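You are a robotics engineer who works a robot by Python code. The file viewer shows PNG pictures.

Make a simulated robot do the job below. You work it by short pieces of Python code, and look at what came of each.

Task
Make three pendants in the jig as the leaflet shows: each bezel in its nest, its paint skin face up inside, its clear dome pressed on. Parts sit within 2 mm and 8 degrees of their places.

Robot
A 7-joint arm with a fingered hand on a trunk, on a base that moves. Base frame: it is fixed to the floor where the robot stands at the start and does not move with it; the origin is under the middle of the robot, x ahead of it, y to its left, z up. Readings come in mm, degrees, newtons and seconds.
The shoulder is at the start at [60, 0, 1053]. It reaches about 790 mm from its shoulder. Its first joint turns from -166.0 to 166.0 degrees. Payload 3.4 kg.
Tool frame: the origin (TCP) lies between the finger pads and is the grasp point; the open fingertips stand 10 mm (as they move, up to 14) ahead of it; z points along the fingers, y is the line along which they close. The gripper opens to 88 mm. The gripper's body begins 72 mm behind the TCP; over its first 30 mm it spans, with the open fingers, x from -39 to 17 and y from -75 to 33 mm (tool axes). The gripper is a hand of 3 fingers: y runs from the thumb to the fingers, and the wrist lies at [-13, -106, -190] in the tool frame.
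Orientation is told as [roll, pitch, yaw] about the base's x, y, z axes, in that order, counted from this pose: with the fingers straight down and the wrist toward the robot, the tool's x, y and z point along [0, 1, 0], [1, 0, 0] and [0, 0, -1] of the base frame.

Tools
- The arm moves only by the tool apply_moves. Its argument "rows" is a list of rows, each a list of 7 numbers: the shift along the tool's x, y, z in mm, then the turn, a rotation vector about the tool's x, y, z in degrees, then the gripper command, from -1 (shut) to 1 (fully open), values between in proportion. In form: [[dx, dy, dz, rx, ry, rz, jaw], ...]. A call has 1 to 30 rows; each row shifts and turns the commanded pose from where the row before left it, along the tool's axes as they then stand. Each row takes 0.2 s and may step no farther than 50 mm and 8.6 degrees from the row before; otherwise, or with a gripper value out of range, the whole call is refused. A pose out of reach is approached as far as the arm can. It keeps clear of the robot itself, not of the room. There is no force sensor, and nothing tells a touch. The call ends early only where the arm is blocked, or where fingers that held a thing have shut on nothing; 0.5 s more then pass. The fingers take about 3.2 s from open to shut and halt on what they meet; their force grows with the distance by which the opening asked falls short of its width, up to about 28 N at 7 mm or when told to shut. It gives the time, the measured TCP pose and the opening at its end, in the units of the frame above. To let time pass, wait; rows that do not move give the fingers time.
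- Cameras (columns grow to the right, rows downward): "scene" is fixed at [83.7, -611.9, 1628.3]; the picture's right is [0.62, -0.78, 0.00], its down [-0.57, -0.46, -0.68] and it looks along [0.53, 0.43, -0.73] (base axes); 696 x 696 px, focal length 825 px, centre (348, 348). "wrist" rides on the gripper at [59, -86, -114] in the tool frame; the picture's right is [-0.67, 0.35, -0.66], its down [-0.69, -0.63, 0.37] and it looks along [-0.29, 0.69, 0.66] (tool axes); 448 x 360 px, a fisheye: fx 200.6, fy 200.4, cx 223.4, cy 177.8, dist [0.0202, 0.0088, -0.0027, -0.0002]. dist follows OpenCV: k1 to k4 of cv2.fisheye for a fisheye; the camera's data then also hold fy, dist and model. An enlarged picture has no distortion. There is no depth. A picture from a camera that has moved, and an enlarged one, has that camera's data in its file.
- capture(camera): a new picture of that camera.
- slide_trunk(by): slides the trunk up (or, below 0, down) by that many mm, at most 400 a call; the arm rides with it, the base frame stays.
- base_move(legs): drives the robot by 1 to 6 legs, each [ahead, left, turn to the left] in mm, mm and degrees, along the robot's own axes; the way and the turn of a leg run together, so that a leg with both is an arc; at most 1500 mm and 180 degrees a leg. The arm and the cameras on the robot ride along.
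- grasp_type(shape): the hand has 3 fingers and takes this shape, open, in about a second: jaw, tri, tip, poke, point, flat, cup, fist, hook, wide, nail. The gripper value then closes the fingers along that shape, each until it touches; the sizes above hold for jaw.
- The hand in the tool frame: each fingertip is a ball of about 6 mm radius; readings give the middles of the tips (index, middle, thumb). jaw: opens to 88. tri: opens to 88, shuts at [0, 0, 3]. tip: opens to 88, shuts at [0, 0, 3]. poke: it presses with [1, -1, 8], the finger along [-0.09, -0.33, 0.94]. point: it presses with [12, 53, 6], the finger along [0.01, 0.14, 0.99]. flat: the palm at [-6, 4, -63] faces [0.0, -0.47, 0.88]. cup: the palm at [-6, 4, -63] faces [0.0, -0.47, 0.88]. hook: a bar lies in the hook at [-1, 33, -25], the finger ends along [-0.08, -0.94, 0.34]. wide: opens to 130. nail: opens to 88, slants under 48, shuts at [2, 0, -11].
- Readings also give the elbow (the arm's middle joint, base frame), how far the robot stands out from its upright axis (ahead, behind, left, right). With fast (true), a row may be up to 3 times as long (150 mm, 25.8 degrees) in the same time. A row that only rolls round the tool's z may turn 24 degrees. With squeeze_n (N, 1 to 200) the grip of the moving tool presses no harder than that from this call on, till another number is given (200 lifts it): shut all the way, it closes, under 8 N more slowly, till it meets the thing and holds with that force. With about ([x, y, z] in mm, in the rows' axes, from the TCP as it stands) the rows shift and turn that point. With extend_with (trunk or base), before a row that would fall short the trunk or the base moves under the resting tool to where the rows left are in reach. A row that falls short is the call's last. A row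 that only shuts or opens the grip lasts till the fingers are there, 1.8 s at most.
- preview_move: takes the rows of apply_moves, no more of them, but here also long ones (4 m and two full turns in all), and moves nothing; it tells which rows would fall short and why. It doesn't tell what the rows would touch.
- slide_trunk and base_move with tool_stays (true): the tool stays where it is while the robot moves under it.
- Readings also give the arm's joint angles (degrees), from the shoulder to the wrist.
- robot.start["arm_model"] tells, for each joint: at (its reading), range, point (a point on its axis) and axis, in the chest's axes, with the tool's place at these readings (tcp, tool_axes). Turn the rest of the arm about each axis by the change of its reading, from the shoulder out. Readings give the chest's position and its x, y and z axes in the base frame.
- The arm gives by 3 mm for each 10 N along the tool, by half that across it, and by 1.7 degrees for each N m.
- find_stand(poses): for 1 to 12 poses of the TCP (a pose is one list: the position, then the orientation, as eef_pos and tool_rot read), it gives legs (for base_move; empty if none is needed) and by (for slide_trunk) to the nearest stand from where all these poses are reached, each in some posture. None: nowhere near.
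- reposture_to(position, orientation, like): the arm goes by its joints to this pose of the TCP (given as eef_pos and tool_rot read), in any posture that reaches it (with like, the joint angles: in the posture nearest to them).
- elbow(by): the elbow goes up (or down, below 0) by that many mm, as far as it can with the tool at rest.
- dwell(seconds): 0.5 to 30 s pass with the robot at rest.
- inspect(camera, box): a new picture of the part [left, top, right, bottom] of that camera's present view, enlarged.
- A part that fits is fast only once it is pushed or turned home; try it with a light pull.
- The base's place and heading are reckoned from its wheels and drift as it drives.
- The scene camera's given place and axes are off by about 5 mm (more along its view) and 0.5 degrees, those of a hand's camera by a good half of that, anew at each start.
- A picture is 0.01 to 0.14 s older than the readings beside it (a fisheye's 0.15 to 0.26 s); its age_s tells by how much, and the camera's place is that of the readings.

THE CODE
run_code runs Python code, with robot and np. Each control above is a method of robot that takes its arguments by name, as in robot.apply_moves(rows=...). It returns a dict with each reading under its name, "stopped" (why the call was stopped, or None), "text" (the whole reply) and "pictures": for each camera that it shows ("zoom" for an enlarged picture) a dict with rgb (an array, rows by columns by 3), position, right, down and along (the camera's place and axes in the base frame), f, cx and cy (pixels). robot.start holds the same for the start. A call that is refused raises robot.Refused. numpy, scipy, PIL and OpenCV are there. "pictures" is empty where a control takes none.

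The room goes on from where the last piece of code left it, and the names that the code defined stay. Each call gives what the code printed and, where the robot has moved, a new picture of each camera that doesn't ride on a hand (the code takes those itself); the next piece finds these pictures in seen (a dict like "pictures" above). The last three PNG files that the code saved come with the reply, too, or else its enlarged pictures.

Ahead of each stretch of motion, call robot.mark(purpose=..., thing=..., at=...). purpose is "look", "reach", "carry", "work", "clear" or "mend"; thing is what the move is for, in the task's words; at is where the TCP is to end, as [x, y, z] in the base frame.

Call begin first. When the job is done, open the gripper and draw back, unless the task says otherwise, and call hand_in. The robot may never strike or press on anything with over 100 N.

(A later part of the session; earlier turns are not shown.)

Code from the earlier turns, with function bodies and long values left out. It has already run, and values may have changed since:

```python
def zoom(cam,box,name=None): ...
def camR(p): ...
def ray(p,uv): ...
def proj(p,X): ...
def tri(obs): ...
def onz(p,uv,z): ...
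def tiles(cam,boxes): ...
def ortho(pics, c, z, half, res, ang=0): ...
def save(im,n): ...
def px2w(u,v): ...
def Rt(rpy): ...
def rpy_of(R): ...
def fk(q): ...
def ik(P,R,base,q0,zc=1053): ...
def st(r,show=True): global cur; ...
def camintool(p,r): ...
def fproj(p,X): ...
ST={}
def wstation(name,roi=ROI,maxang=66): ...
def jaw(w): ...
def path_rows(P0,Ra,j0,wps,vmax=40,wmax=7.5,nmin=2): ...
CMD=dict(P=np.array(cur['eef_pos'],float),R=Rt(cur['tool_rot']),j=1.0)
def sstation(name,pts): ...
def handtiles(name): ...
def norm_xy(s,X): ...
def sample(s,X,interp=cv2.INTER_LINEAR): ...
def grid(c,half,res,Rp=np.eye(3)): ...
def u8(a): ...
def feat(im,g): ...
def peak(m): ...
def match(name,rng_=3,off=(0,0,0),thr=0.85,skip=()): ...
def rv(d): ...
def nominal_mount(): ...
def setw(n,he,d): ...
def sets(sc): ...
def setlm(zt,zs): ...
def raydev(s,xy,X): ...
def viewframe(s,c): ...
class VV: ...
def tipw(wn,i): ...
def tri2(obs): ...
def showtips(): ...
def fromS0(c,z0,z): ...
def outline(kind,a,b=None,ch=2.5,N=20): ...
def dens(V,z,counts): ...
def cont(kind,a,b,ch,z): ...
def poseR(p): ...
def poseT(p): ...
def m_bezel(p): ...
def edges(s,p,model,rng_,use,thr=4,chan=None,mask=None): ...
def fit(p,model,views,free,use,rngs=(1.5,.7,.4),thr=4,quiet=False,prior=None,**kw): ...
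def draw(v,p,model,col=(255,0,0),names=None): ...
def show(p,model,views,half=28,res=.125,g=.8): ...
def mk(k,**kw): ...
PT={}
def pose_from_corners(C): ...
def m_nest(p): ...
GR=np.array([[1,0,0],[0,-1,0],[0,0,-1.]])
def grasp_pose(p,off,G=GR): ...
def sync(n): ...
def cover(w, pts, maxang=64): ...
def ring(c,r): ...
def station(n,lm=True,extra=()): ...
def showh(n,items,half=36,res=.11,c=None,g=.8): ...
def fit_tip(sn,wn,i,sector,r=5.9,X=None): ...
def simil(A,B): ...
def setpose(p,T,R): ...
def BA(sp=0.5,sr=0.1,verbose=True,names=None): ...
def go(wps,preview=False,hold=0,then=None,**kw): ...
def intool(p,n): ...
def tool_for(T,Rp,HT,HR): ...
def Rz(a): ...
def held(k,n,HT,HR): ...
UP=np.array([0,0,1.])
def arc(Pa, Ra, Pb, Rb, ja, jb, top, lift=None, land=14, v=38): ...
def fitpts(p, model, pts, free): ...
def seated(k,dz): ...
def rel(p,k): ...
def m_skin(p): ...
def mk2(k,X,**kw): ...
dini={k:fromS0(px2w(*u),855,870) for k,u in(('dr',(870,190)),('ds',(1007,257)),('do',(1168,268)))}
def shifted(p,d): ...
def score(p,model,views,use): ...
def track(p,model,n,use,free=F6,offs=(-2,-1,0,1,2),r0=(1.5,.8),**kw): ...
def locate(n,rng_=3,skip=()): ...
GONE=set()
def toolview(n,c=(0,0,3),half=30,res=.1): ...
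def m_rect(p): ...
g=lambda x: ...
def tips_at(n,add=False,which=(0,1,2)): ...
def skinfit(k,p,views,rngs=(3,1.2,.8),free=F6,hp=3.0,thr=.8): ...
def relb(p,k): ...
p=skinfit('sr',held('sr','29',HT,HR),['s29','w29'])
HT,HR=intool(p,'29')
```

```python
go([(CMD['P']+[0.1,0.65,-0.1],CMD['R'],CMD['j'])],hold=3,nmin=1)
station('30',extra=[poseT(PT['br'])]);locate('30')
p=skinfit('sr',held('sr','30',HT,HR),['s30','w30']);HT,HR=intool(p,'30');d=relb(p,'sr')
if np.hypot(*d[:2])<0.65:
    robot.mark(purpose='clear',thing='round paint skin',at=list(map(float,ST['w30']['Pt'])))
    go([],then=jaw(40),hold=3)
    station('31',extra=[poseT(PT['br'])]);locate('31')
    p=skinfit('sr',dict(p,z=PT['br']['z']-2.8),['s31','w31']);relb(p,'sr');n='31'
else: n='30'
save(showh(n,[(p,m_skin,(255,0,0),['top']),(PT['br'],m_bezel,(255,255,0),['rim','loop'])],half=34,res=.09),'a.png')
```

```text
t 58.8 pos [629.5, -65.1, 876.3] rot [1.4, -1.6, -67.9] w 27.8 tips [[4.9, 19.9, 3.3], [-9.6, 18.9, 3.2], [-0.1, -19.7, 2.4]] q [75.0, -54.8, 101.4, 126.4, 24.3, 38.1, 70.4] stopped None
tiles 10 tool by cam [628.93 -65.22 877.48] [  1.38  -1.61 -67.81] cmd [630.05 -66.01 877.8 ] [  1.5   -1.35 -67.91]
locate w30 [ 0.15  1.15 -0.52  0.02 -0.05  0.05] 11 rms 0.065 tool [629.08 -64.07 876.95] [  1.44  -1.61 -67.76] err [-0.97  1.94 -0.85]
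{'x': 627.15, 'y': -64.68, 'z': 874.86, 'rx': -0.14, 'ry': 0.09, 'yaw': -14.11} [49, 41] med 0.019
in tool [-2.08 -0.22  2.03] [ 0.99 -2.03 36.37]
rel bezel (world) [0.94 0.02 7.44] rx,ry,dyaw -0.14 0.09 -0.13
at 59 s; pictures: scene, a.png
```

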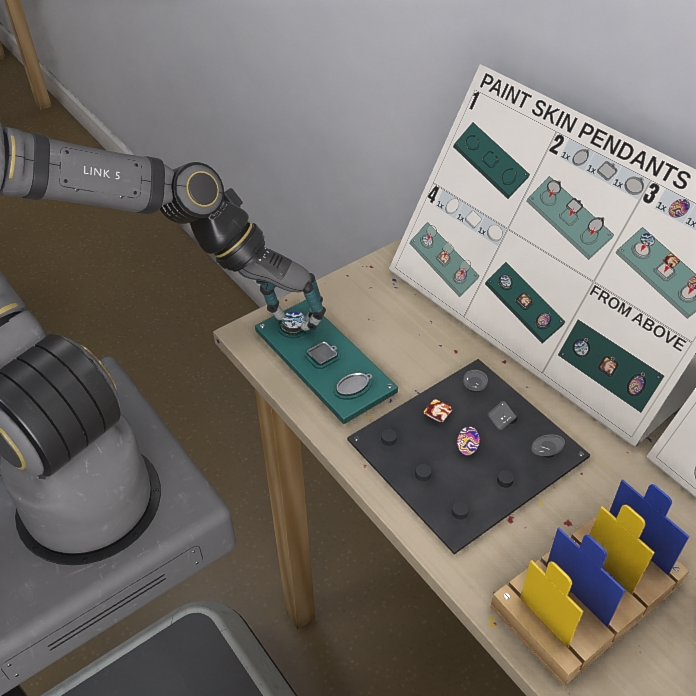

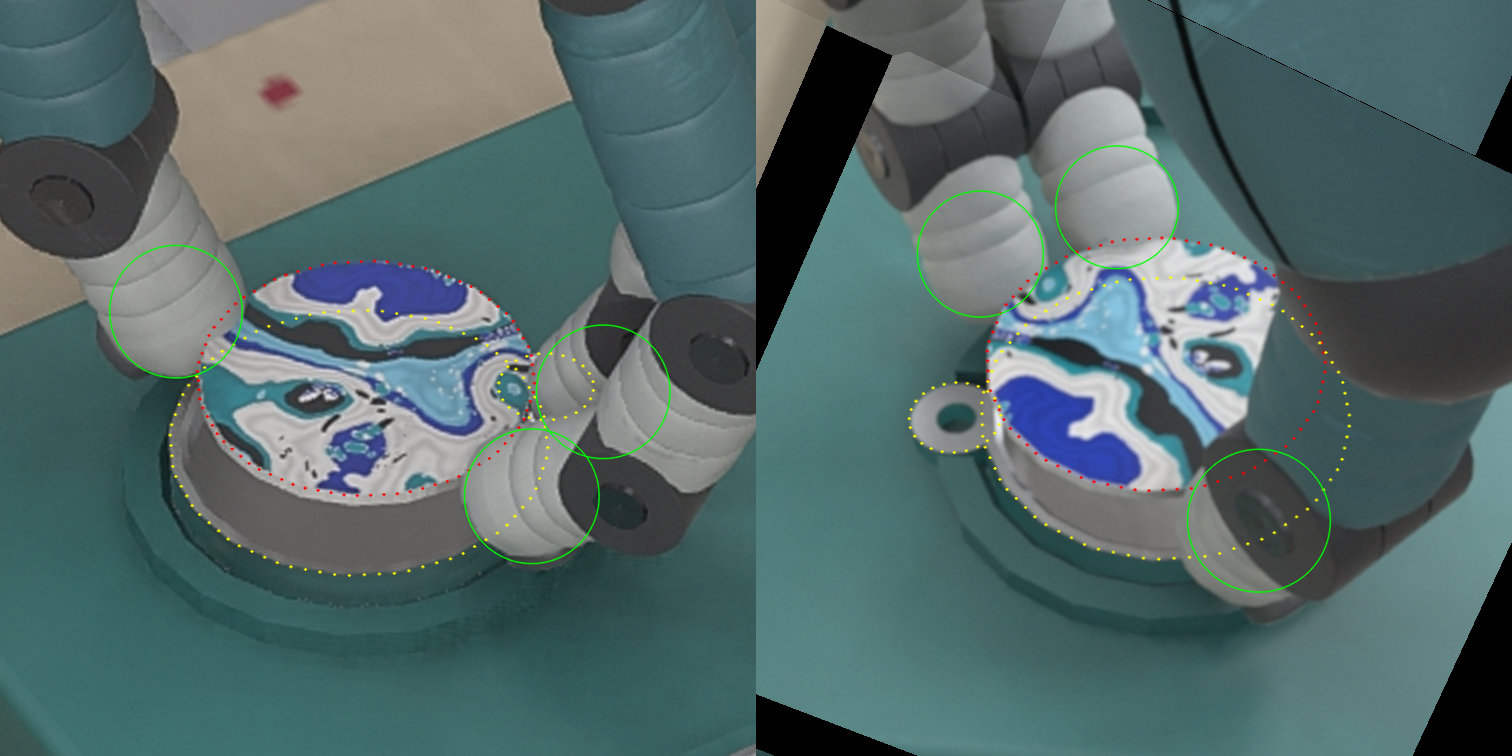

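```python
go([(CMD['P']+[-0.75,0.05,-0.6],CMD['R'],CMD['j'])],hold=3,nmin=1)
station('31',extra=[poseT(PT['br'])]);locate('31')
p=skinfit('sr',held('sr','31',HT,HR),['s31','w31']);HT,HR=intool(p,'31');d=relb(p,'sr')
if np.hypot(*d[:2])<0.75:
    robot.mark(purpose='clear',thing='round paint skin',at=list(map(float,ST['w31']['Pt'])))
    go([],then=jaw(40),hold=3)
    station('32',extra=[poseT(PT['br'])]);locate('32')
    p=skinfit('sr',dict(p,z=PT['br']['z']-2.8),['s32','w32']);relb(p,'sr');n='32'
else: n='31'
save(showh(n,[(p,m_skin,(255,0,0),['top']),(PT['br'],m_bezel,(255,255,0),['rim','loop'])],half=34,res=.09),'a.png')
```

```text
t 59.9 pos [629.1, -65.4, 876.0] rot [1.4, -1.6, -67.9] w 27.8 tips [[4.9, 19.9, 3.3], [-9.6, 18.9, 3.2], [-0.1, -19.7, 2.4]] q [74.9, -54.8, 101.4, 126.5, 24.3, 38.0, 70.3] stopped None
tiles 10 tool by cam [628.43 -65.5  877.16] [  1.38  -1.61 -67.81] cmd [629.3  -65.96 877.2 ] [  1.5   -1.35 -67.91]
locate w31 [ 0.21  1.1  -0.48  0.02 -0.04  0.05] 11 rms 0.057 tool [628.64 -64.4  876.68] [  1.43  -1.6  -67.76] err [-0.66  1.55 -0.52]
{'x': 626.7, 'y': -65.0, 'z': 874.6, 'rx': -0.14, 'ry': 0.1, 'yaw': -14.13} [49, 41] med 0.015
in tool [-2.07 -0.24  2.02] [ 0.99 -2.04 36.38]
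rel bezel (world) [ 0.49 -0.3   7.18] rx,ry,dyaw -0.14 0.1 -0.15
t 61.7 pos [629.1, -65.4, 876.1] rot [1.4, -1.6, -67.9] w 39.0 tips [[5.0, 25.7, 3.8], [-8.8, 27.0, 2.9], [-0.1, -25.8, 2.4]] q [74.9, -54.8, 101.4, 126.5, 24.3, 38.0, 70.3] stopped None
tiles 10 tool by cam [628.43 -65.5  877.16] [  1.39  -1.61 -67.81] cmd [629.3  -65.96 877.2 ] [  1.5   -1.35 -67.91]
locate w32 [ 0.22  1.1  -0.46  0.01 -0.04  0.06] 11 rms 0.061 tool [628.65 -64.41 876.7 ] [  1.43  -1.61 -67.76] err [-0.65  1.55 -0.5 ]
{'x': 626.22, 'y': -64.53, 'z': 864.6, 'rx': 0.08, 'ry': 0.06, 'yaw': -13.24} [48, 46] med 0.018
rel bezel (world) [ 0.01  0.17 -2.82] rx,ry,dyaw 0.08 0.06 0.74
at 62 s; pictures: scene, a.png
```

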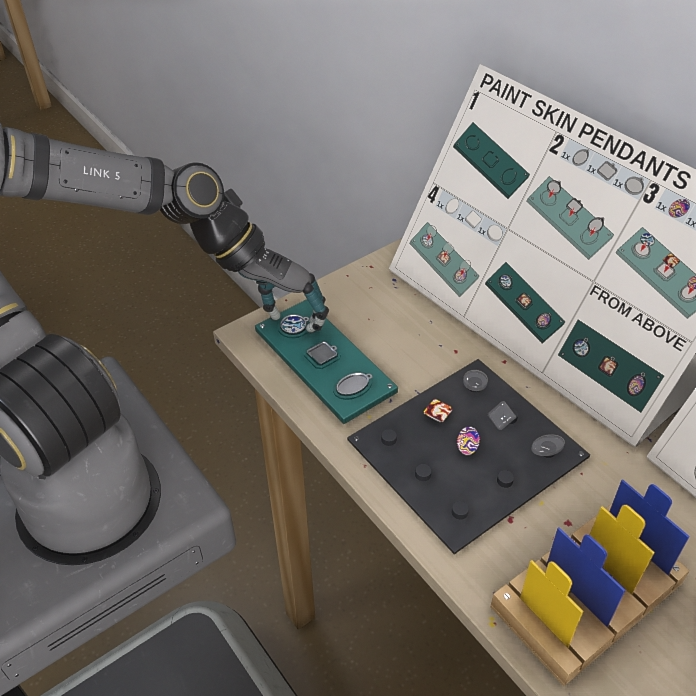

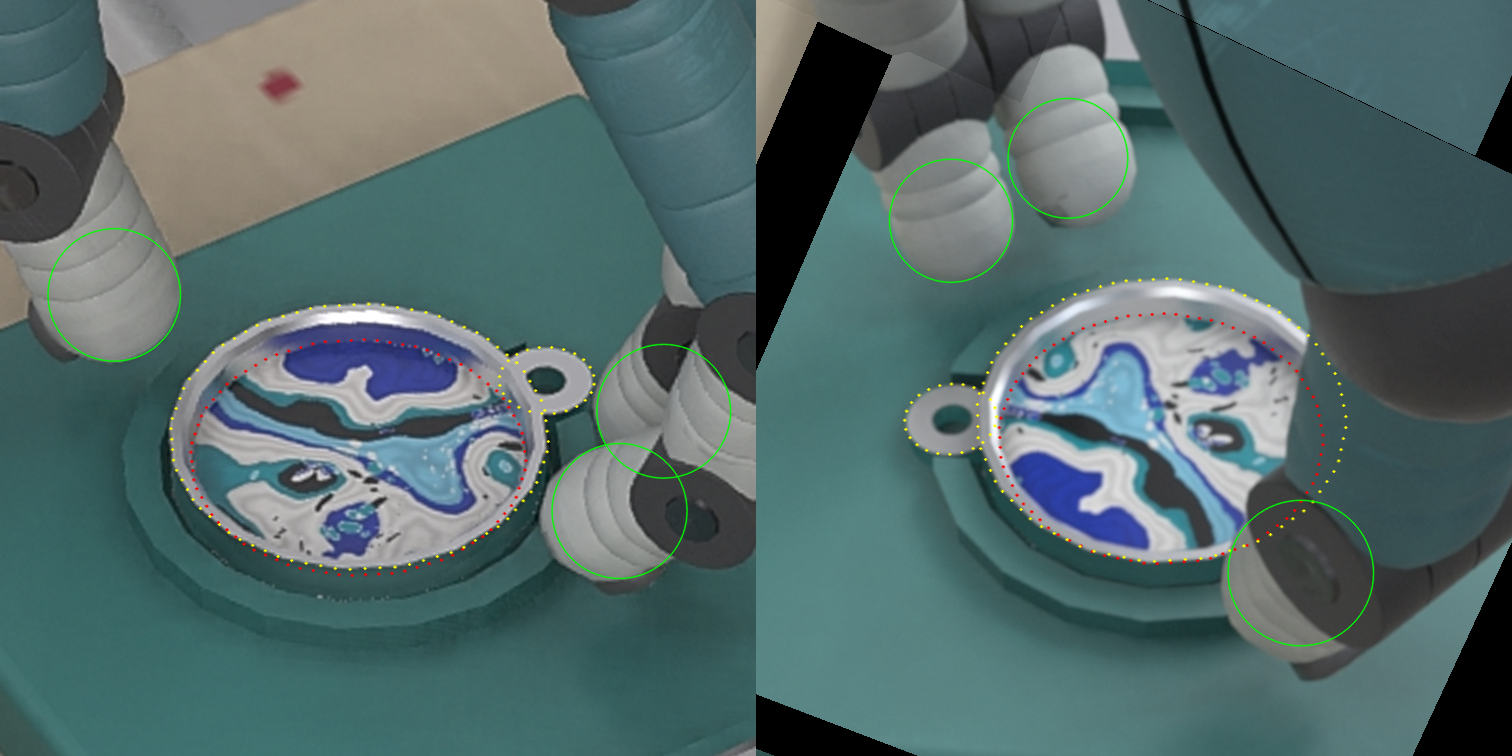

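```python
PT['sr']=p;sync('w32')
Go=GR@rv([-0.2,0,0]);OFFS=(-1.8,-0.5,2.15)
Pg,Rg=grasp_pose(PT['so'],OFFS,Go);print(Pg,rpy_of(Rg))
robot.mark(purpose='reach',thing='oval paint skin',at=list(map(float,Pg)))
go(arc(CMD['P'],CMD['R'],Pg+[-1,1.5,0.6],Rg,jaw(40),jaw(34),905,lift=UP*10,land=16),hold=4)
station('33');locate('33')
p=skinfit('so',PT['so'],['s33','w33']);t,_=intool(p,'33')
o,im=tips_at('33')
save(showh('33',[(p,m_skin,(255,0,0),['top'])],half=36,res=.11),'a.png')
```

```text
[ 613.42 -350.5   868.14] [  0.    -0.2  -64.01]
t 65.0 pos [610.0, -350.0, 867.9] rot [-0.2, -0.2, -64.1] w 34.0 tips [[4.9, 23.0, 2.9], [-8.5, 23.0, 3.1], [-0.4, -23.3, 3.5]] q [146.6, -29.8, 125.4, 125.7, 13.8, 5.6, 25.8] stopped None
tiles 11 tool by cam [ 610.28 -352.01  868.05] [ -0.2   -0.16 -63.92] cmd [ 612.42 -349.    868.74] [  0.    -0.2  -64.01]
locate w33 [ 0.96  0.85 -0.48 -0.02 -0.01 -0.03] 9 rms 0.169 tool [ 611.24 -351.16  867.57] [ -0.2   -0.18 -63.95] err [-1.18 -2.15 -1.18]
{'x': 611.52, 'y': -350.88, 'z': 866.08, 'rx': -0.02, 'ry': 0.03, 'yaw': 25.99} [57, 55] med 0.006
in tool [ 0.38 -0.13  1.48] [0.16 0.17 0.06]
33 tip 0 [ 625.74 -369.24  864.25] tool [ 5.1  22.61  3.37] read [4.9, 23.0, 2.9] [0.02 0.02]
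33 tip 1 [ 612.84 -375.32  864.32] tool [-9.16 22.4   3.35] read [-8.5, 23.0, 3.1] [0.05 0.05]
33 tip 2 [ 600.76 -329.1   864.37] tool [  0.29 -24.43   3.12] read [-0.4, -23.3, 3.5] [0.04 0.04]
at 65 s; pictures: scene, a.png
```

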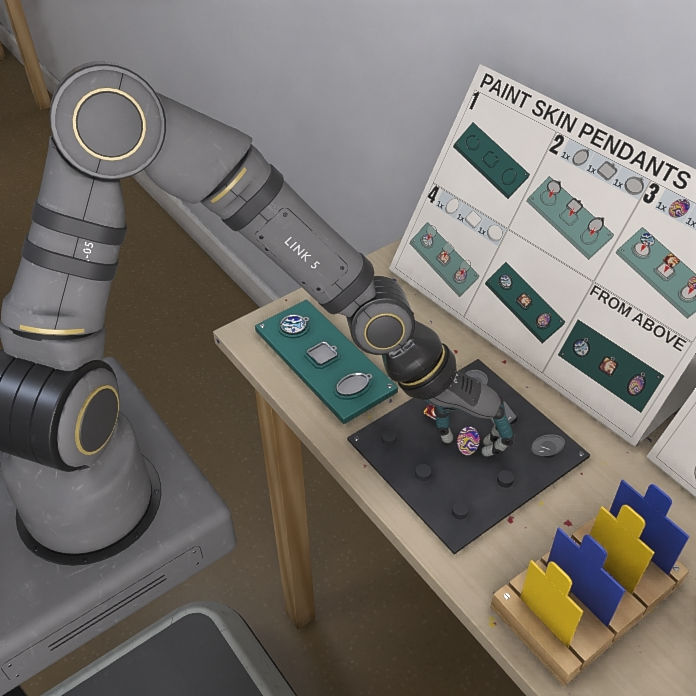

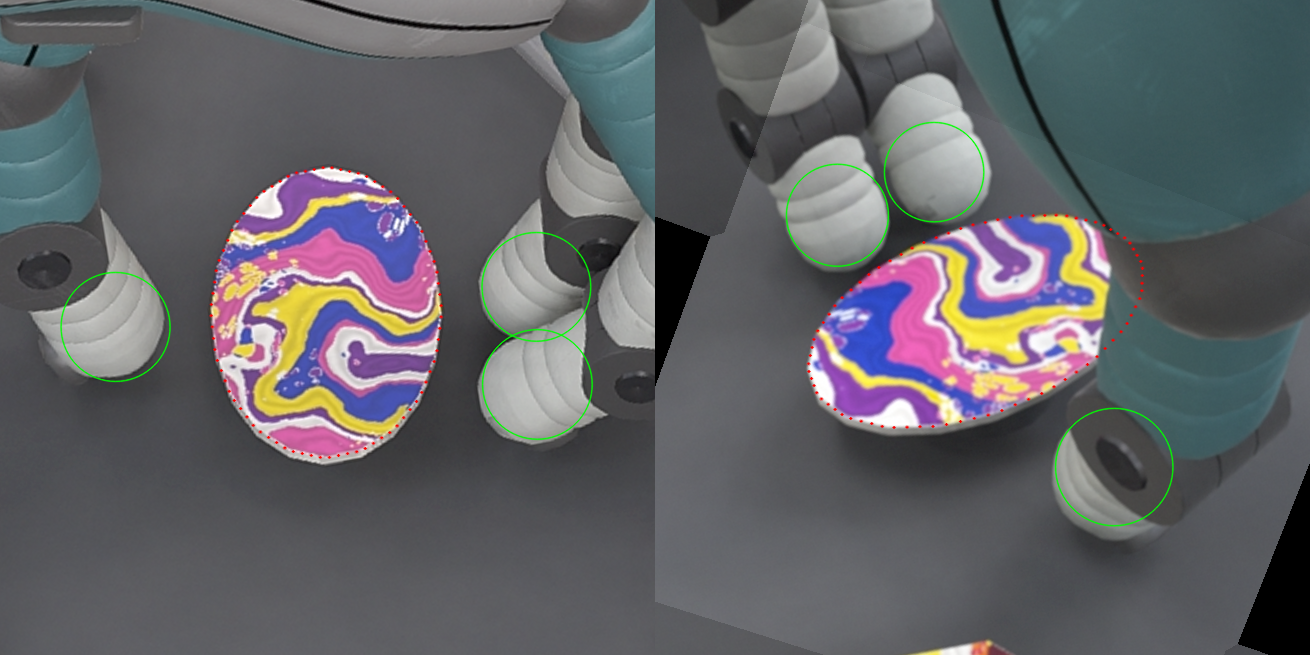

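```python
go([(CMD['P']+CMD['R']@[1.7,0.3,-0.95],CMD['R'],CMD['j'])],hold=2,nmin=1)
station('34');locate('34')
t,_=intool(PT['so'],'34');n='34';p=PT['so']
if 1.9<t[2]<3.0:
    GONE.add('sko')
    go([],then=jaw(17),hold=4,squeeze_n=1.5)
    station('35');locate('35');n='35'
    p=skinfit('so',PT['so'],['s35','w35']);HT,HR=intool(p,'35')
    print([poseR(p).T@(tipw('w35',i)-poseT(p)) for i in range(3)])
save(showh(n,[(p,m_skin,(255,0,0),['top'])],half=32,res=.1),'a.png')
```

```text
t 65.9 pos [613.5, -350.3, 868.9] rot [-0.2, -0.2, -64.1] w 34.0 tips [[4.9, 23.0, 2.9], [-8.5, 23.0, 3.1], [-0.4, -23.3, 3.5]] q [146.4, -30.1, 125.4, 125.2, 14.0, 6.0, 25.9] stopped None
tiles 10 tool by cam [ 612.95 -351.15  869.72] [ -0.21  -0.13 -63.97] cmd [ 614.08 -348.52  869.69] [  0.    -0.2  -64.01]
locate w34 [ 0.83  0.19 -1.21 -0.02 -0.03  0.  ] 9 rms 0.18 tool [ 613.78 -350.96  868.51] [ -0.2   -0.16 -63.96] err [-0.3  -2.44 -1.18]
in tool [-1.91 -1.07  2.52] [0.16 0.2  0.05]
t 67.7 pos [613.5, -350.3, 868.9] rot [-0.2, -0.2, -64.1] w 21.2 tips [[5.4, 16.6, 2.8], [-9.2, 15.5, 2.8], [-0.2, -18.3, 3.0]] q [146.4, -30.1, 125.4, 125.2, 14.0, 6.0, 25.9] stopped None
tiles 10 tool by cam [ 612.95 -351.26  869.73] [ -0.21  -0.14 -63.97] cmd [ 614.08 -348.52  869.69] [  0.    -0.2  -64.01]
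locate w35 [ 0.94  0.32 -1.19 -0.03 -0.02  0.01] 8 rms 0.194 tool [ 613.89 -350.95  868.54] [ -0.2   -0.17 -63.96] err [-0.19 -2.42 -1.16]
{'x': 611.17, 'y': -351.06, 'z': 866.43, 'rx': 0.1, 'ry': 1.5, 'yaw': 24.37} [57, 40] med 0.022
in tool [-2.49 -1.1   2.11] [ 0.3  -1.3   1.67]
[array([  8.41, -17.47,  -0.41]), array([ -6.21, -16.79,  -0.75]), array([ 1.81, 17.25, -0.93])]
at 68 s; pictures: scene, a.png
```

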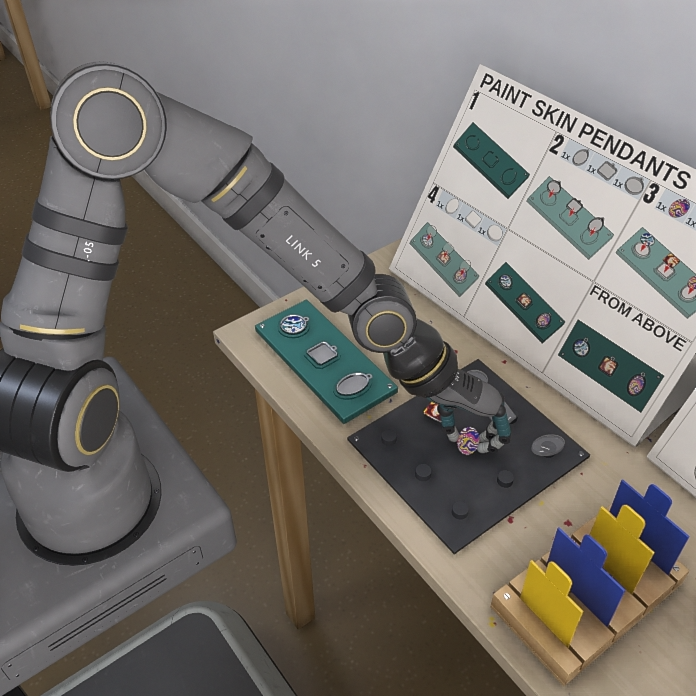

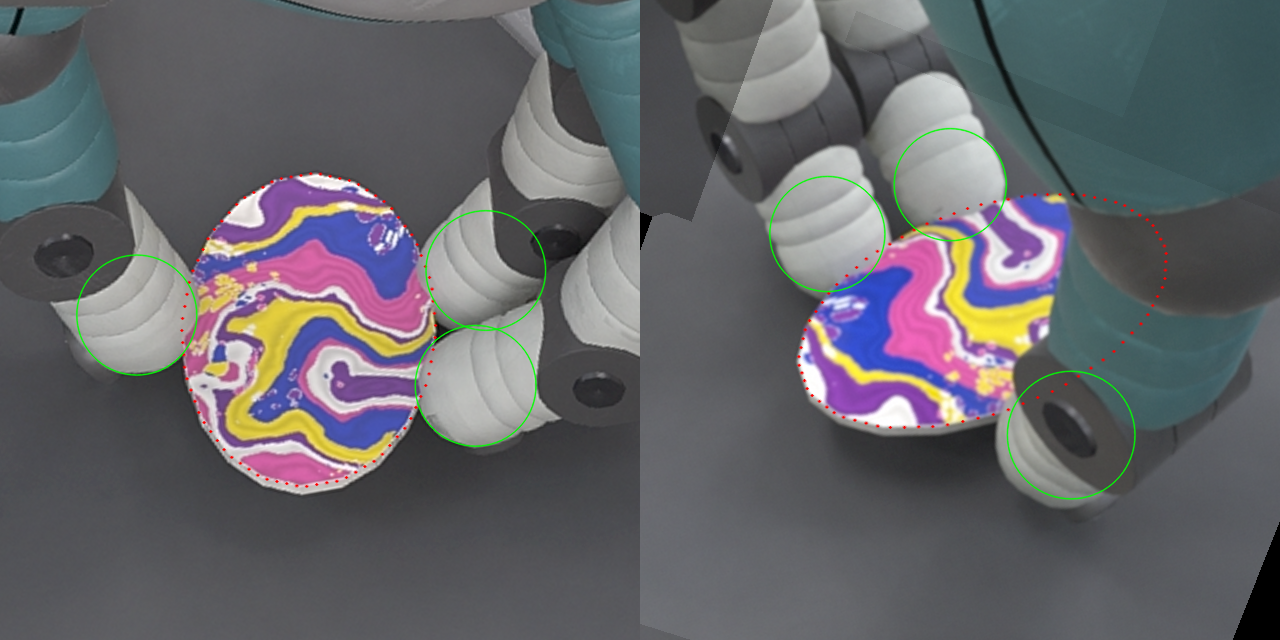

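```python
sync('w35')
PT['bo']=fit(PT['bo'],m_bezel,['s7','w7','s20'],['x','y','z','yaw'],['rim','loop'],(.6,.4))
Pn,Rn=tool_for(poseT(PT['bo'])+UP*10.5,Rz(PT['bo']['yaw']),HT,HR)
robot.mark(purpose='carry',thing='oval paint skin',at=list(map(float,Pn-UP*3.5)))
go(arc(CMD['P'],CMD['R'],Pn+[0.5,-1.2,0],Rn,CMD['j'],CMD['j'],900,lift=UP*14,land=9,v=32),hold=4)
station('36',extra=[poseT(PT['bo'])]);locate('36')
p=skinfit('so',held('so','36',HT,HR),['s36','w36']);HT,HR=intool(p,'36');d=relb(p,'so')
save(showh('36',[(p,m_skin,(255,0,0),['top']),(PT['bo'],m_bezel,(255,255,0),['rim','loop'])],half=34,res=.09),'a.png')
```

```text
{'x': 594.17, 'y': -191.64, 'z': 867.43, 'yaw': -15.03} [63, 57, 62] med 0.048
t 70.4 pos [595.2, -192.6, 880.0] rot [1.3, -0.1, -103.5] w 21.2 tips [[5.4, 16.6, 2.8], [-9.2, 15.5, 2.8], [-0.2, -18.3, 3.0]] q [96.7, -58.0, 99.8, 124.3, 26.6, 49.3, 79.4] stopped None
tiles 12 tool by cam [ 596.28 -193.21  880.16] [   1.29    0.04 -103.48] cmd [ 596.79 -194.46  880.11] [   1.29   -0.32 -103.37]
locate w36 [ 0.06  1.01 -0.33 -0.16 -0.07  0.01] 10 rms 0.039 tool [ 596.34 -192.2   879.83] [   1.39   -0.11 -103.47] err [-0.45  2.27 -0.28]
{'x': 594.26, 'y': -190.56, 'z': 877.6, 'rx': 0.26, 'ry': 0.01, 'yaw': -15.08} [46, 25] med 0.015
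in tool [-2.46 -1.11  2.17] [ 0.34 -1.4   1.62]
rel bezel (world) [ 0.09  1.08 10.16] rx,ry,dyaw 0.26 0.01 -0.05
at 70 s; pictures: scene, a.png
```

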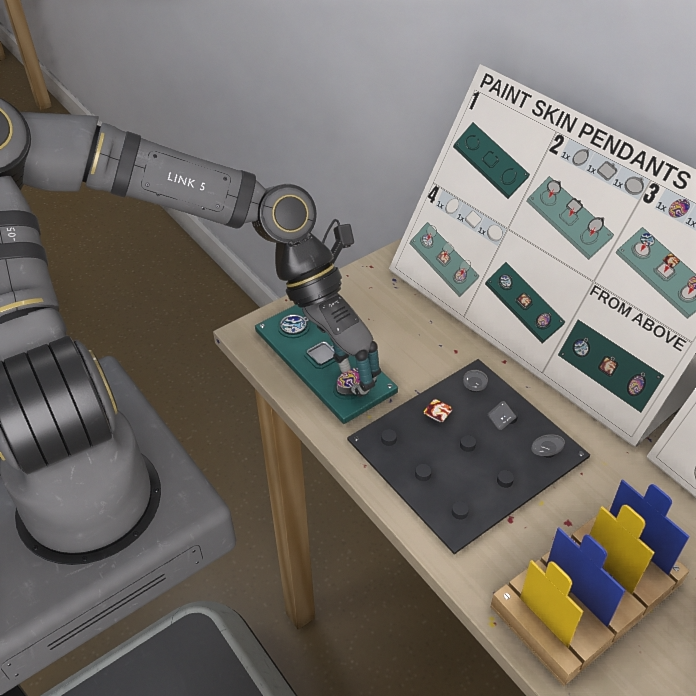

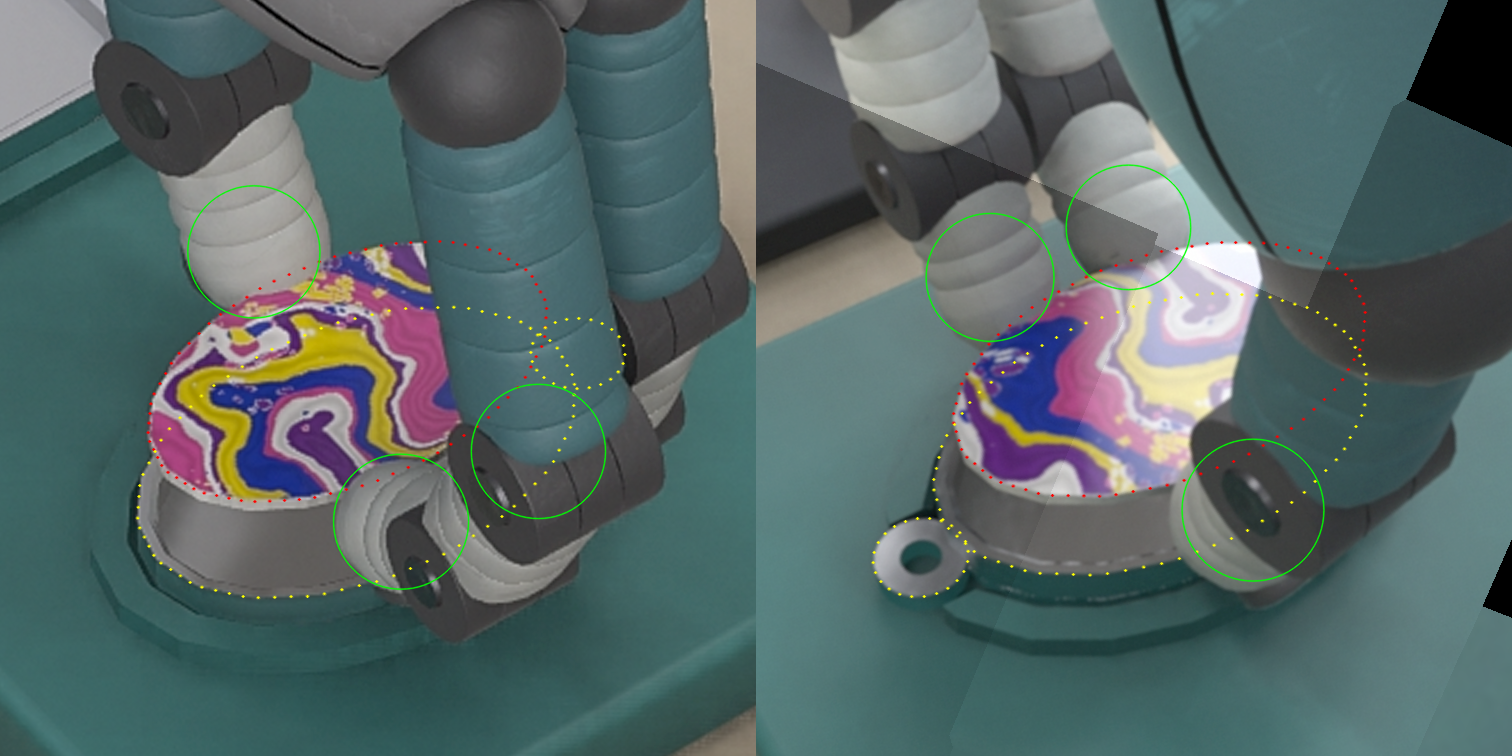

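```python
NN=[36]
def nxt(): NN[0]+=1;return str(NN[0])
def skin_step(k,d,gain=1.0,tol=0.75,zt=6.9,wopen=36):
    global HT,HR,p
    b=PT['b'+k[1]]
    go([(CMD['P']+[-gain*d[0],-gain*d[1],(zt-d[2])*gain],CMD['R'],CMD['j'])],hold=3,nmin=1 if abs(zt-d[2])<2 else 2)
    n=nxt();station(n,extra=[poseT(b)]);locate(n)
    p=skinfit(k,held(k,n,HT,HR),['s'+n,'w'+n]);HT,HR=intool(p,n);d=relb(p,k)
    if np.hypot(*d[:2])<tol and d[2]<8.2:
        robot.mark(purpose='clear',thing={'r':'round','o':'oval','s':'square'}[k[1]]+' paint skin',at=list(map(float,ST['w'+n]['Pt'])))
        go([],then=jaw(wopen),hold=3)
        n=nxt();station(n,extra=[poseT(b)]);locate(n)
        p=skinfit(k,dict(p,z=b['z']-2.8),['s'+n,'w'+n]);relb(p,k);print('RELEASED')
    save(showh(n,[(p,m_skin,(255,0,0),['top']),(b,m_bezel,(255,255,0),['rim','loop'])],half=34,res=.1),'a.png')
    return d
d=skin_step('so',d)
```

```text
t 71.5 pos [595.4, -193.2, 877.3] rot [1.3, -0.1, -103.5] w 21.2 tips [[5.4, 16.6, 2.8], [-9.2, 15.5, 2.8], [-0.2, -18.3, 3.0]] q [97.0, -58.1, 100.2, 124.5, 26.9, 48.9, 79.3] stopped None
tiles 12 tool by cam [ 596.16 -194.36  877.92] [   1.37   -0.13 -103.48] cmd [ 596.7  -195.55  876.84] [   1.29   -0.32 -103.37]
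locate w37 [-0.34  1.21 -0.58  0.01 -0.02  0.05] 10 rms 0.046 tool [ 595.82 -193.15  877.34] [   1.39   -0.11 -103.44] err [-0.89  2.4   0.49]
{'x': 593.73, 'y': -191.43, 'z': 875.18, 'rx': 0.19, 'ry': -0.02, 'yaw': -15.12} [46, 26] med 0.018
in tool [-2.48 -1.19  2.1 ] [ 0.28 -1.37  1.69]
rel bezel (world) [-0.44  0.21  7.74] rx,ry,dyaw 0.19 -0.02 -0.09
t 73.5 pos [595.4, -193.2, 877.4] rot [1.3, -0.1, -103.5] w 34.0 tips [[4.8, 23.0, 3.3], [-9.1, 23.7, 2.9], [-0.4, -24.7, 2.3]] q [97.0, -58.1, 100.2, 124.5, 26.9, 48.9, 79.3] stopped None
tiles 12 tool by cam [ 596.16 -194.35  877.91] [   1.37   -0.12 -103.48] cmd [ 596.7  -195.55  876.84] [   1.29   -0.32 -103.37]
locate w38 [-0.32  1.26 -0.51  0.02 -0.03  0.05] 10 rms 0.043 tool [ 595.84 -193.1   877.4 ] [   1.39   -0.1  -103.43] err [-0.86  2.45  0.56]
{'x': 594.36, 'y': -191.56, 'z': 864.55, 'rx': -0.12, 'ry': -0.02, 'yaw': -14.87} [50, 38] med 0.025
rel bezel (world) [ 0.2   0.09 -2.88] rx,ry,dyaw -0.12 -0.02 0.16
RELEASED
at 74 s; pictures: scene, a.png
```

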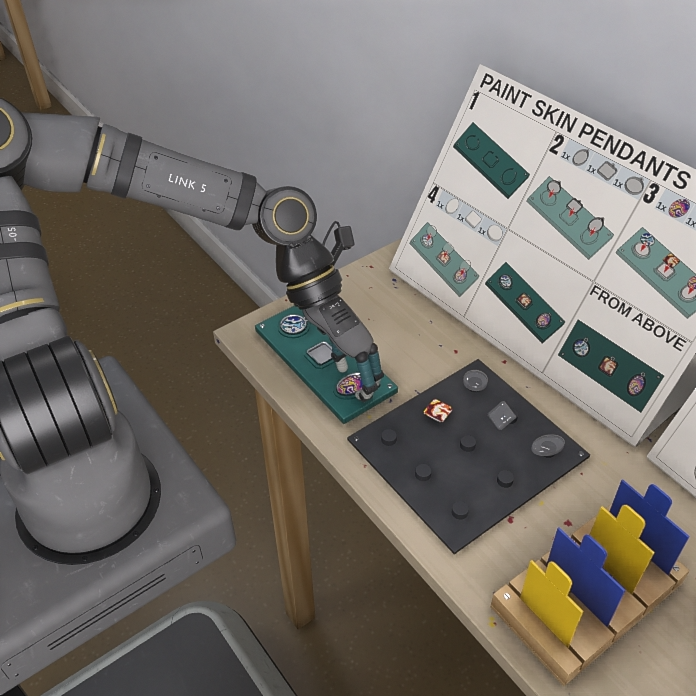

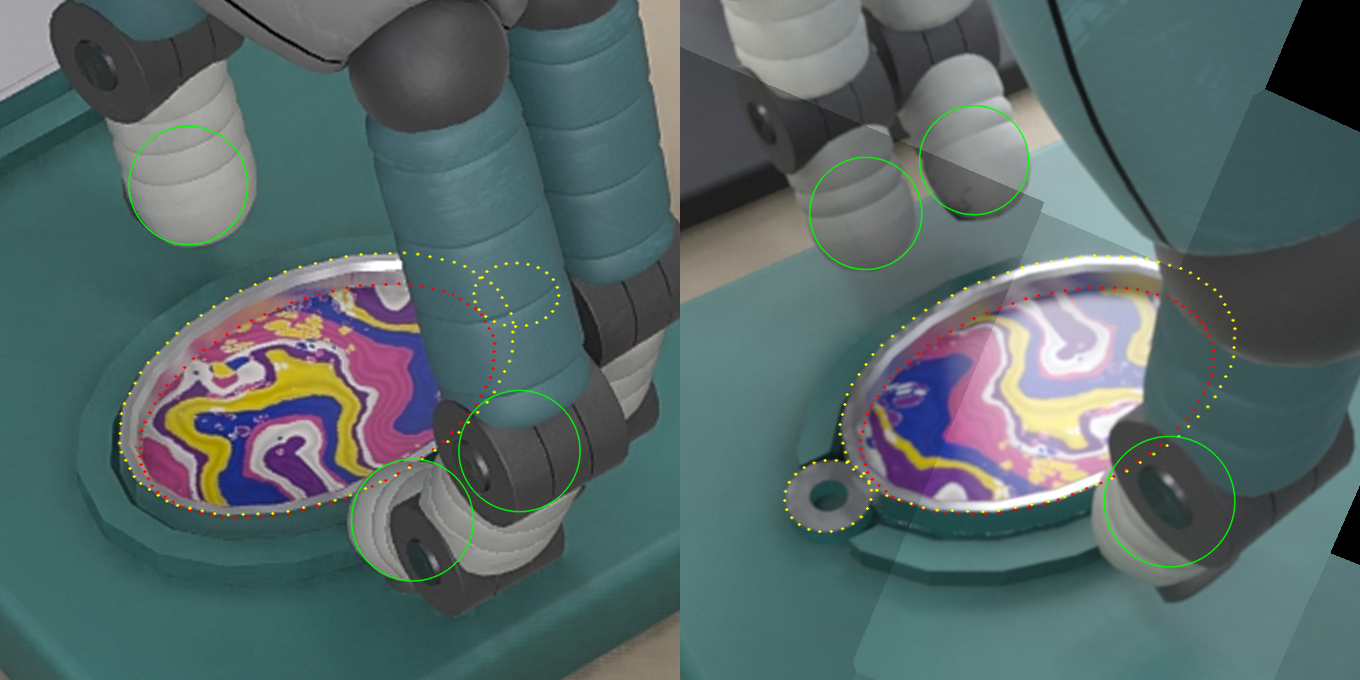

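```python
PT['so']=p
def m_post(p):
    P,N=dens(outline('r',p['a'],N=24),0,[2]);B=P-[0,0,p['h']]
    return [dict(P=P,N=N,pol=0,name='top'),dict(P=B,N=N,pol=0,name='bot',vis='near')]
post=fit(dict(x=626.8,y=-290.5,z=864.9,yaw=0,a=8.8,h=9.3),m_post,['S0','w2','w3','w4','w5','w7'],['x','y','a'],['top','bot'],(1.2,.7,.4),thr=2)
print(poseR(PT['ss']).T@(poseT(post)-poseT(PT['ss'])))
save(show(post,m_post,['S0','w2','w3','w4'],half=22,res=.11,g=.6),'a.png')
# dome: bottom outline (z=0) seen on the near side, shoulder outline on the far side
def m_dome(p):
    B,N=cont(p['k'],p['a'],p.get('b'),p.get('ch',2.),0);P=B+[0,0,p['h']]
    return [dict(P=P,N=N,pol=-1,name='top',vis='far'),dict(P=B,N=N,pol=-1,name='bot',vis='near')]
PT['dr']=fit(dict(k='r',x=694.3,y=-305,z=864.9,yaw=0,a=15.1,h=5),m_dome,['S0','w2','w3','w4','w7'],['x','y','z','a','h'],['top','bot'],(3,2,1,.5),thr=2)
PT['do']=fit(dict(k='o',x=663.3,y=-425,z=864.9,yaw=-28,a=20.1,b=12.6,h=5),m_dome,['S0','w2','w3','w15'],['x','y','z','a','b','h','yaw'],['top','bot'],(3,2,1,.5),thr=2)
save(np.vstack([show(PT['dr'],m_dome,['S0','w2','w3','w7'],half=24,res=.12),show(PT['do'],m_dome,['S0','w2','w3','w15'],half=24,res=.12),np.hstack([VV(ST[n],dini['ds']-[0,0,4],24,.12).gain(.7).im for n in('S0','w2','w7','w15')])]),'b.png')
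```

```text
{'x': 626.61, 'y': -290.32, 'a': 8.84} [29, 40, 44, 48, 45, 41] med 0.104
[ 0.82  7.36 -1.13]
{'x': 692.82, 'y': -307.03, 'z': 864.73, 'a': 14.77, 'h': 6.62} [72, 72, 72, 64, 72] med 0.065
{'x': 661.78, 'y': -426.73, 'z': 864.82, 'a': 19.83, 'b': 12.35, 'h': 6.41, 'yaw': -33.51} [71, 72, 57, 64] med 0.055
at 74 s; pictures: a.png, b.png
```

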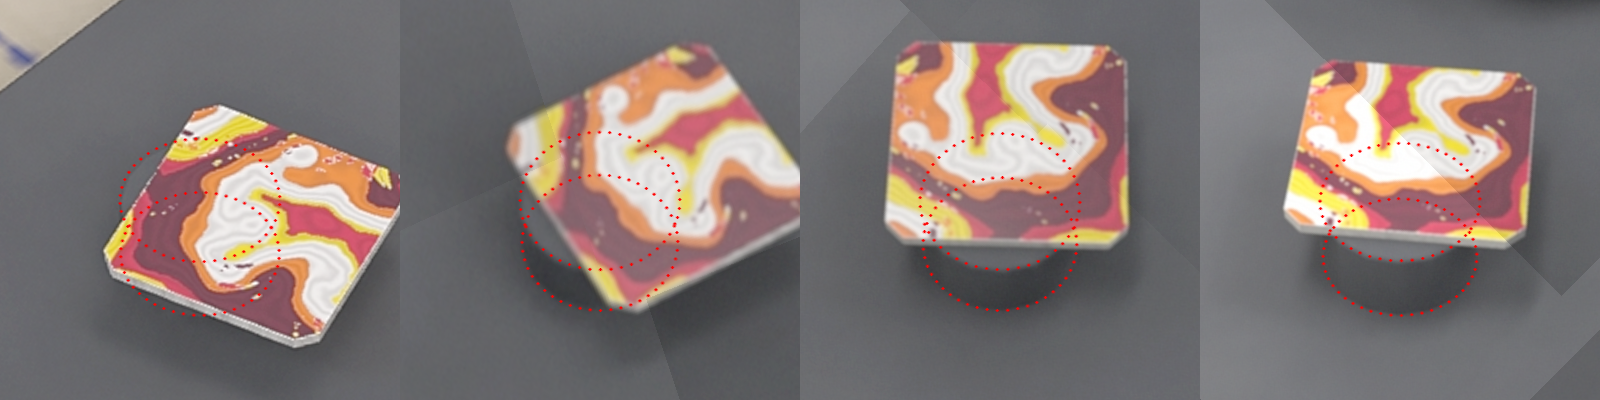

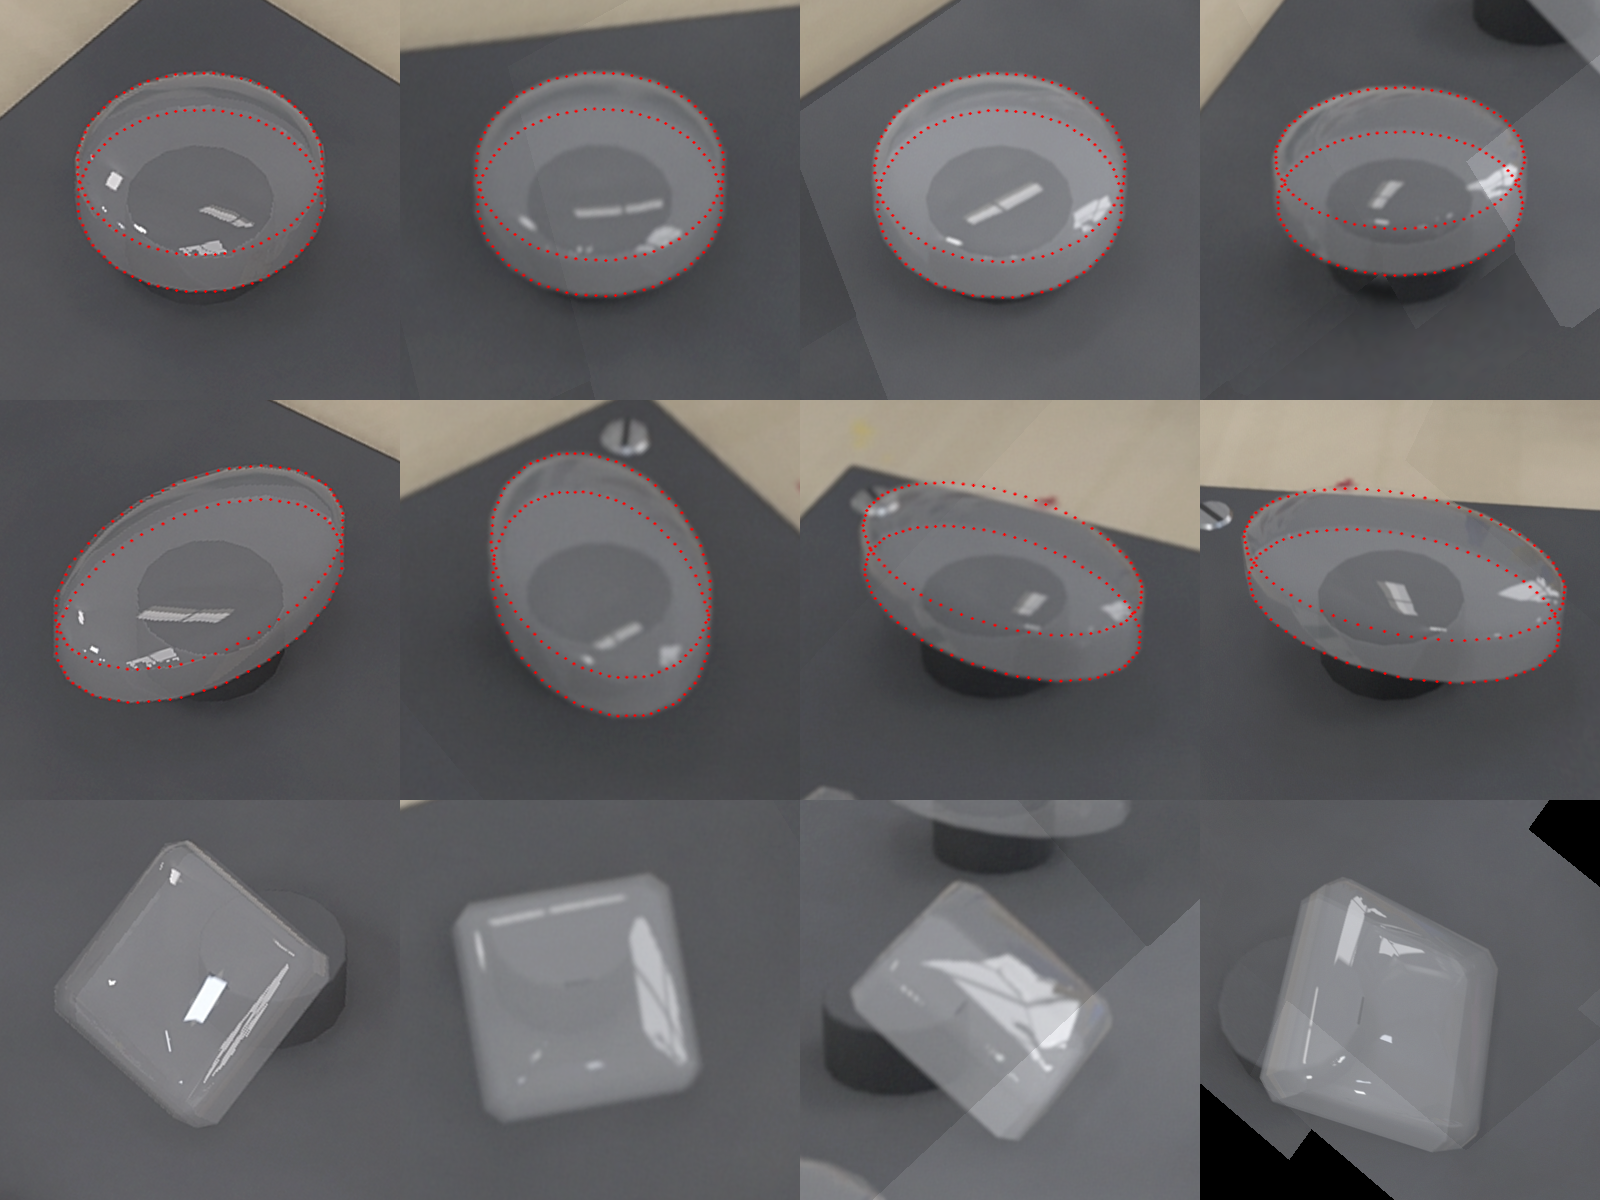

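```python
sync('w38')
Pg,Rg=grasp_pose(PT['ss'],(-1.5,4.4,2.3),Go);print(Pg,rpy_of(Rg))
robot.mark(purpose='reach',thing='square paint skin',at=list(map(float,Pg)))
go(arc(CMD['P'],CMD['R'],Pg+[0,1.0,0.7],Rg,jaw(36),jaw(44),897,lift=UP*9,land=14),hold=4)
n=nxt();station(n);locate(n)
p=skinfit('ss',PT['ss'],['s'+n,'w'+n]);t,_=intool(p,n)
o,im=tips_at(n)
save(showh(n,[(p,m_skin,(255,0,0),['top'])],half=38,res=.11),'a.png')
```

```text
[ 627.48 -293.22  868.31] [ -0.    -0.2  -86.07]
t 75.8 pos [628.1, -294.7, 869.6] rot [-0.1, -0.3, -86.3] w 42.5 tips [[5.1, 27.5, 3.5], [-10.9, 27.6, 3.3], [-0.3, -27.7, 2.4]] q [121.0, -50.4, 109.0, 120.2, 24.1, 27.9, 54.3] stopped None
tiles 11 tool by cam [ 628.31 -294.07  869.64] [  0.    -0.23 -86.28] cmd [ 627.48 -292.22  869.01] [ -0.    -0.2  -86.07]
locate w39 [-0.19  0.26 -0.39 -0.04  0.09  0.03] 7 rms 0.072 tool [ 628.12 -293.81  869.25] [ -0.09  -0.26 -86.25] err [ 0.64 -1.58  0.24]
{'x': 626.26, 'y': -297.75, 'z': 866.07, 'rx': 0.0, 'ry': 0.05, 'yaw': 3.94} [49, 48] med 0.019
in tool [-2.11  3.8   3.21] [ 0.26  0.03 -0.19]
39 tip 0 [ 635.38 -320.9   865.79] tool [ 5.49 27.49  3.58] read [5.1, 27.5, 3.5] [0. 0.]
39 tip 1 [ 620.61 -321.52  866.06] tool [-9.3  27.15  3.34] read [-10.9, 27.6, 3.3] [0.03 0.03]
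39 tip 2 [ 626.64 -265.48  865.91] tool [  0.38 -28.38   3.22] read [-0.3, -27.7, 2.4] [0.06 0.06]
at 76 s; pictures: scene, a.png
```

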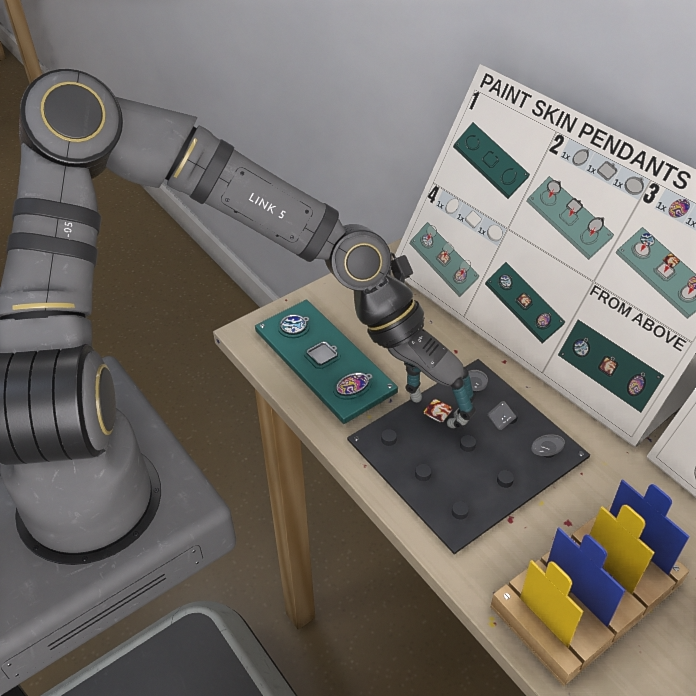

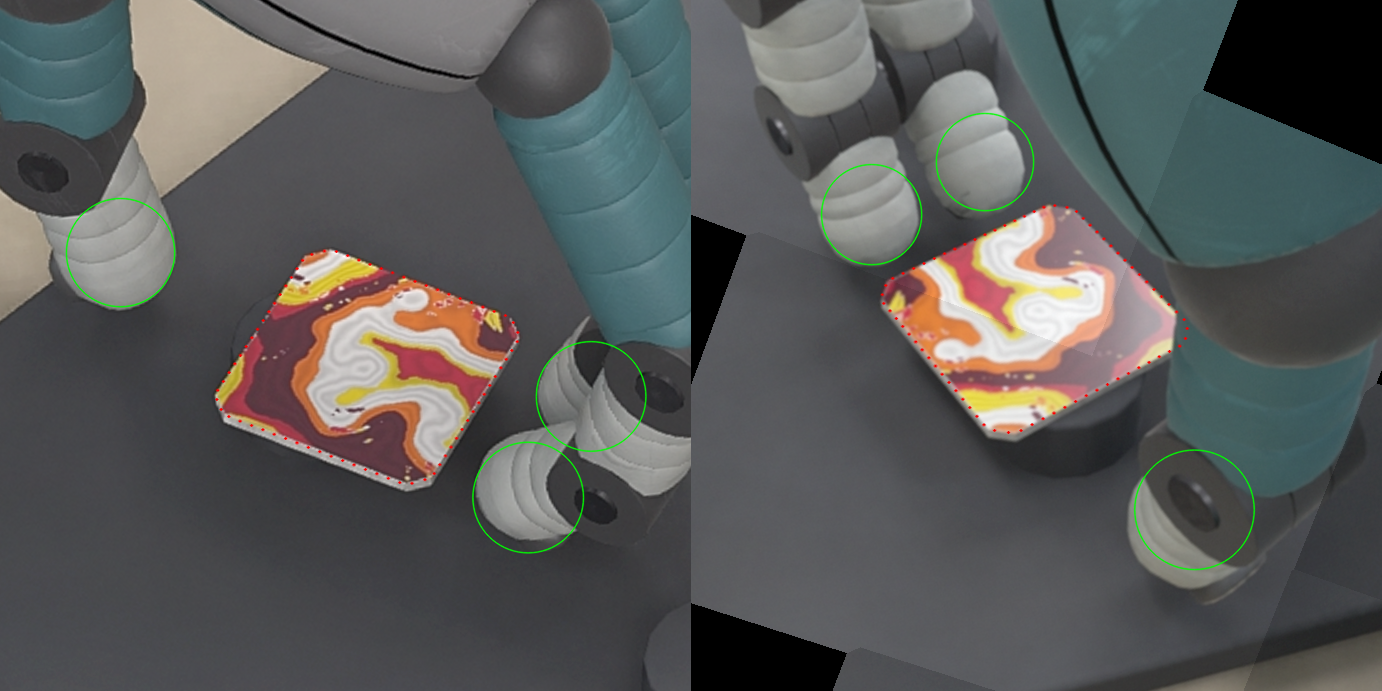

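```python
go([(CMD['P']+CMD['R']@[-0.5,-0.9,0.75],CMD['R'],CMD['j'])],hold=2,nmin=1)
n=nxt();station(n);locate(n)
t,_=intool(PT['ss'],n);p=PT['ss']
if 1.9<t[2]<2.95 and t[1]>3.6:
    GONE.add('sks')
    go([],then=jaw(18),hold=4,squeeze_n=1.5)
    n=nxt();station(n);locate(n)
    p=skinfit('ss',shifted(PT['ss'],CMD['R']@[0,-5,0]),['s'+n,'w'+n]);HT,HR=intool(p,n)
    print([poseR(p).T@(tipw('w'+n,i)-poseT(p)) for i in range(3)])
save(showh(n,[(p,m_skin,(255,0,0),['top'])],half=32,res=.1),'a.png')
```

```text
t 76.8 pos [627.4, -292.1, 868.3] rot [-0.1, -0.3, -86.3] w 42.5 tips [[5.1, 27.5, 3.5], [-10.9, 27.6, 3.3], [-0.3, -27.7, 2.4]] q [120.7, -50.5, 109.0, 120.4, 24.2, 27.9, 54.5] stopped None
tiles 11 tool by cam [ 628.44 -292.69  870.11] [ -0.18  -0.28 -86.29] cmd [ 626.92 -291.36  868.26] [ -0.    -0.2  -86.07]
locate w40 [-0.36  0.11 -2.04  0.01 -0.1   0.06] 7 rms 0.032 tool [ 628.08 -292.59  868.07] [ -0.08  -0.28 -86.23] err [ 1.16 -1.22 -0.19]
in tool [-2.12  5.    2.07] [ 0.28  0.08 -0.16]
t 78.5 pos [627.4, -292.1, 868.4] rot [-0.1, -0.3, -86.3] w 24.0 tips [[4.6, 17.6, 2.9], [-8.9, 17.7, 4.1], [0.0, -18.7, 1.7]] q [120.7, -50.5, 109.0, 120.4, 24.1, 28.0, 54.5] stopped None
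tiles 11 tool by cam [ 628.44 -292.68  870.2 ] [ -0.18  -0.27 -86.28] cmd [ 626.92 -291.36  868.26] [ -0.    -0.2  -86.07]
locate w41 [-0.44  0.34 -1.46  0.01 -0.09  0.08] 6 rms 0.013 tool [ 628.   -292.35  868.74] [ -0.09  -0.27 -86.2 ] err [ 1.08 -0.98  0.48]
{'x': 626.03, 'y': -291.36, 'z': 866.35, 'rx': 0.71, 'ry': -1.58, 'yaw': 2.68} [49, 40] med 0.032
in tool [-1.9  -1.12  2.39] [0.96 1.68 1.1 ]
[array([  6.84, -18.6 ,  -0.39]), array([ -6.68, -18.98,  -1.19]), array([ 1.57, 17.62,  0.35])]
at 79 s; pictures: scene, a.png
```

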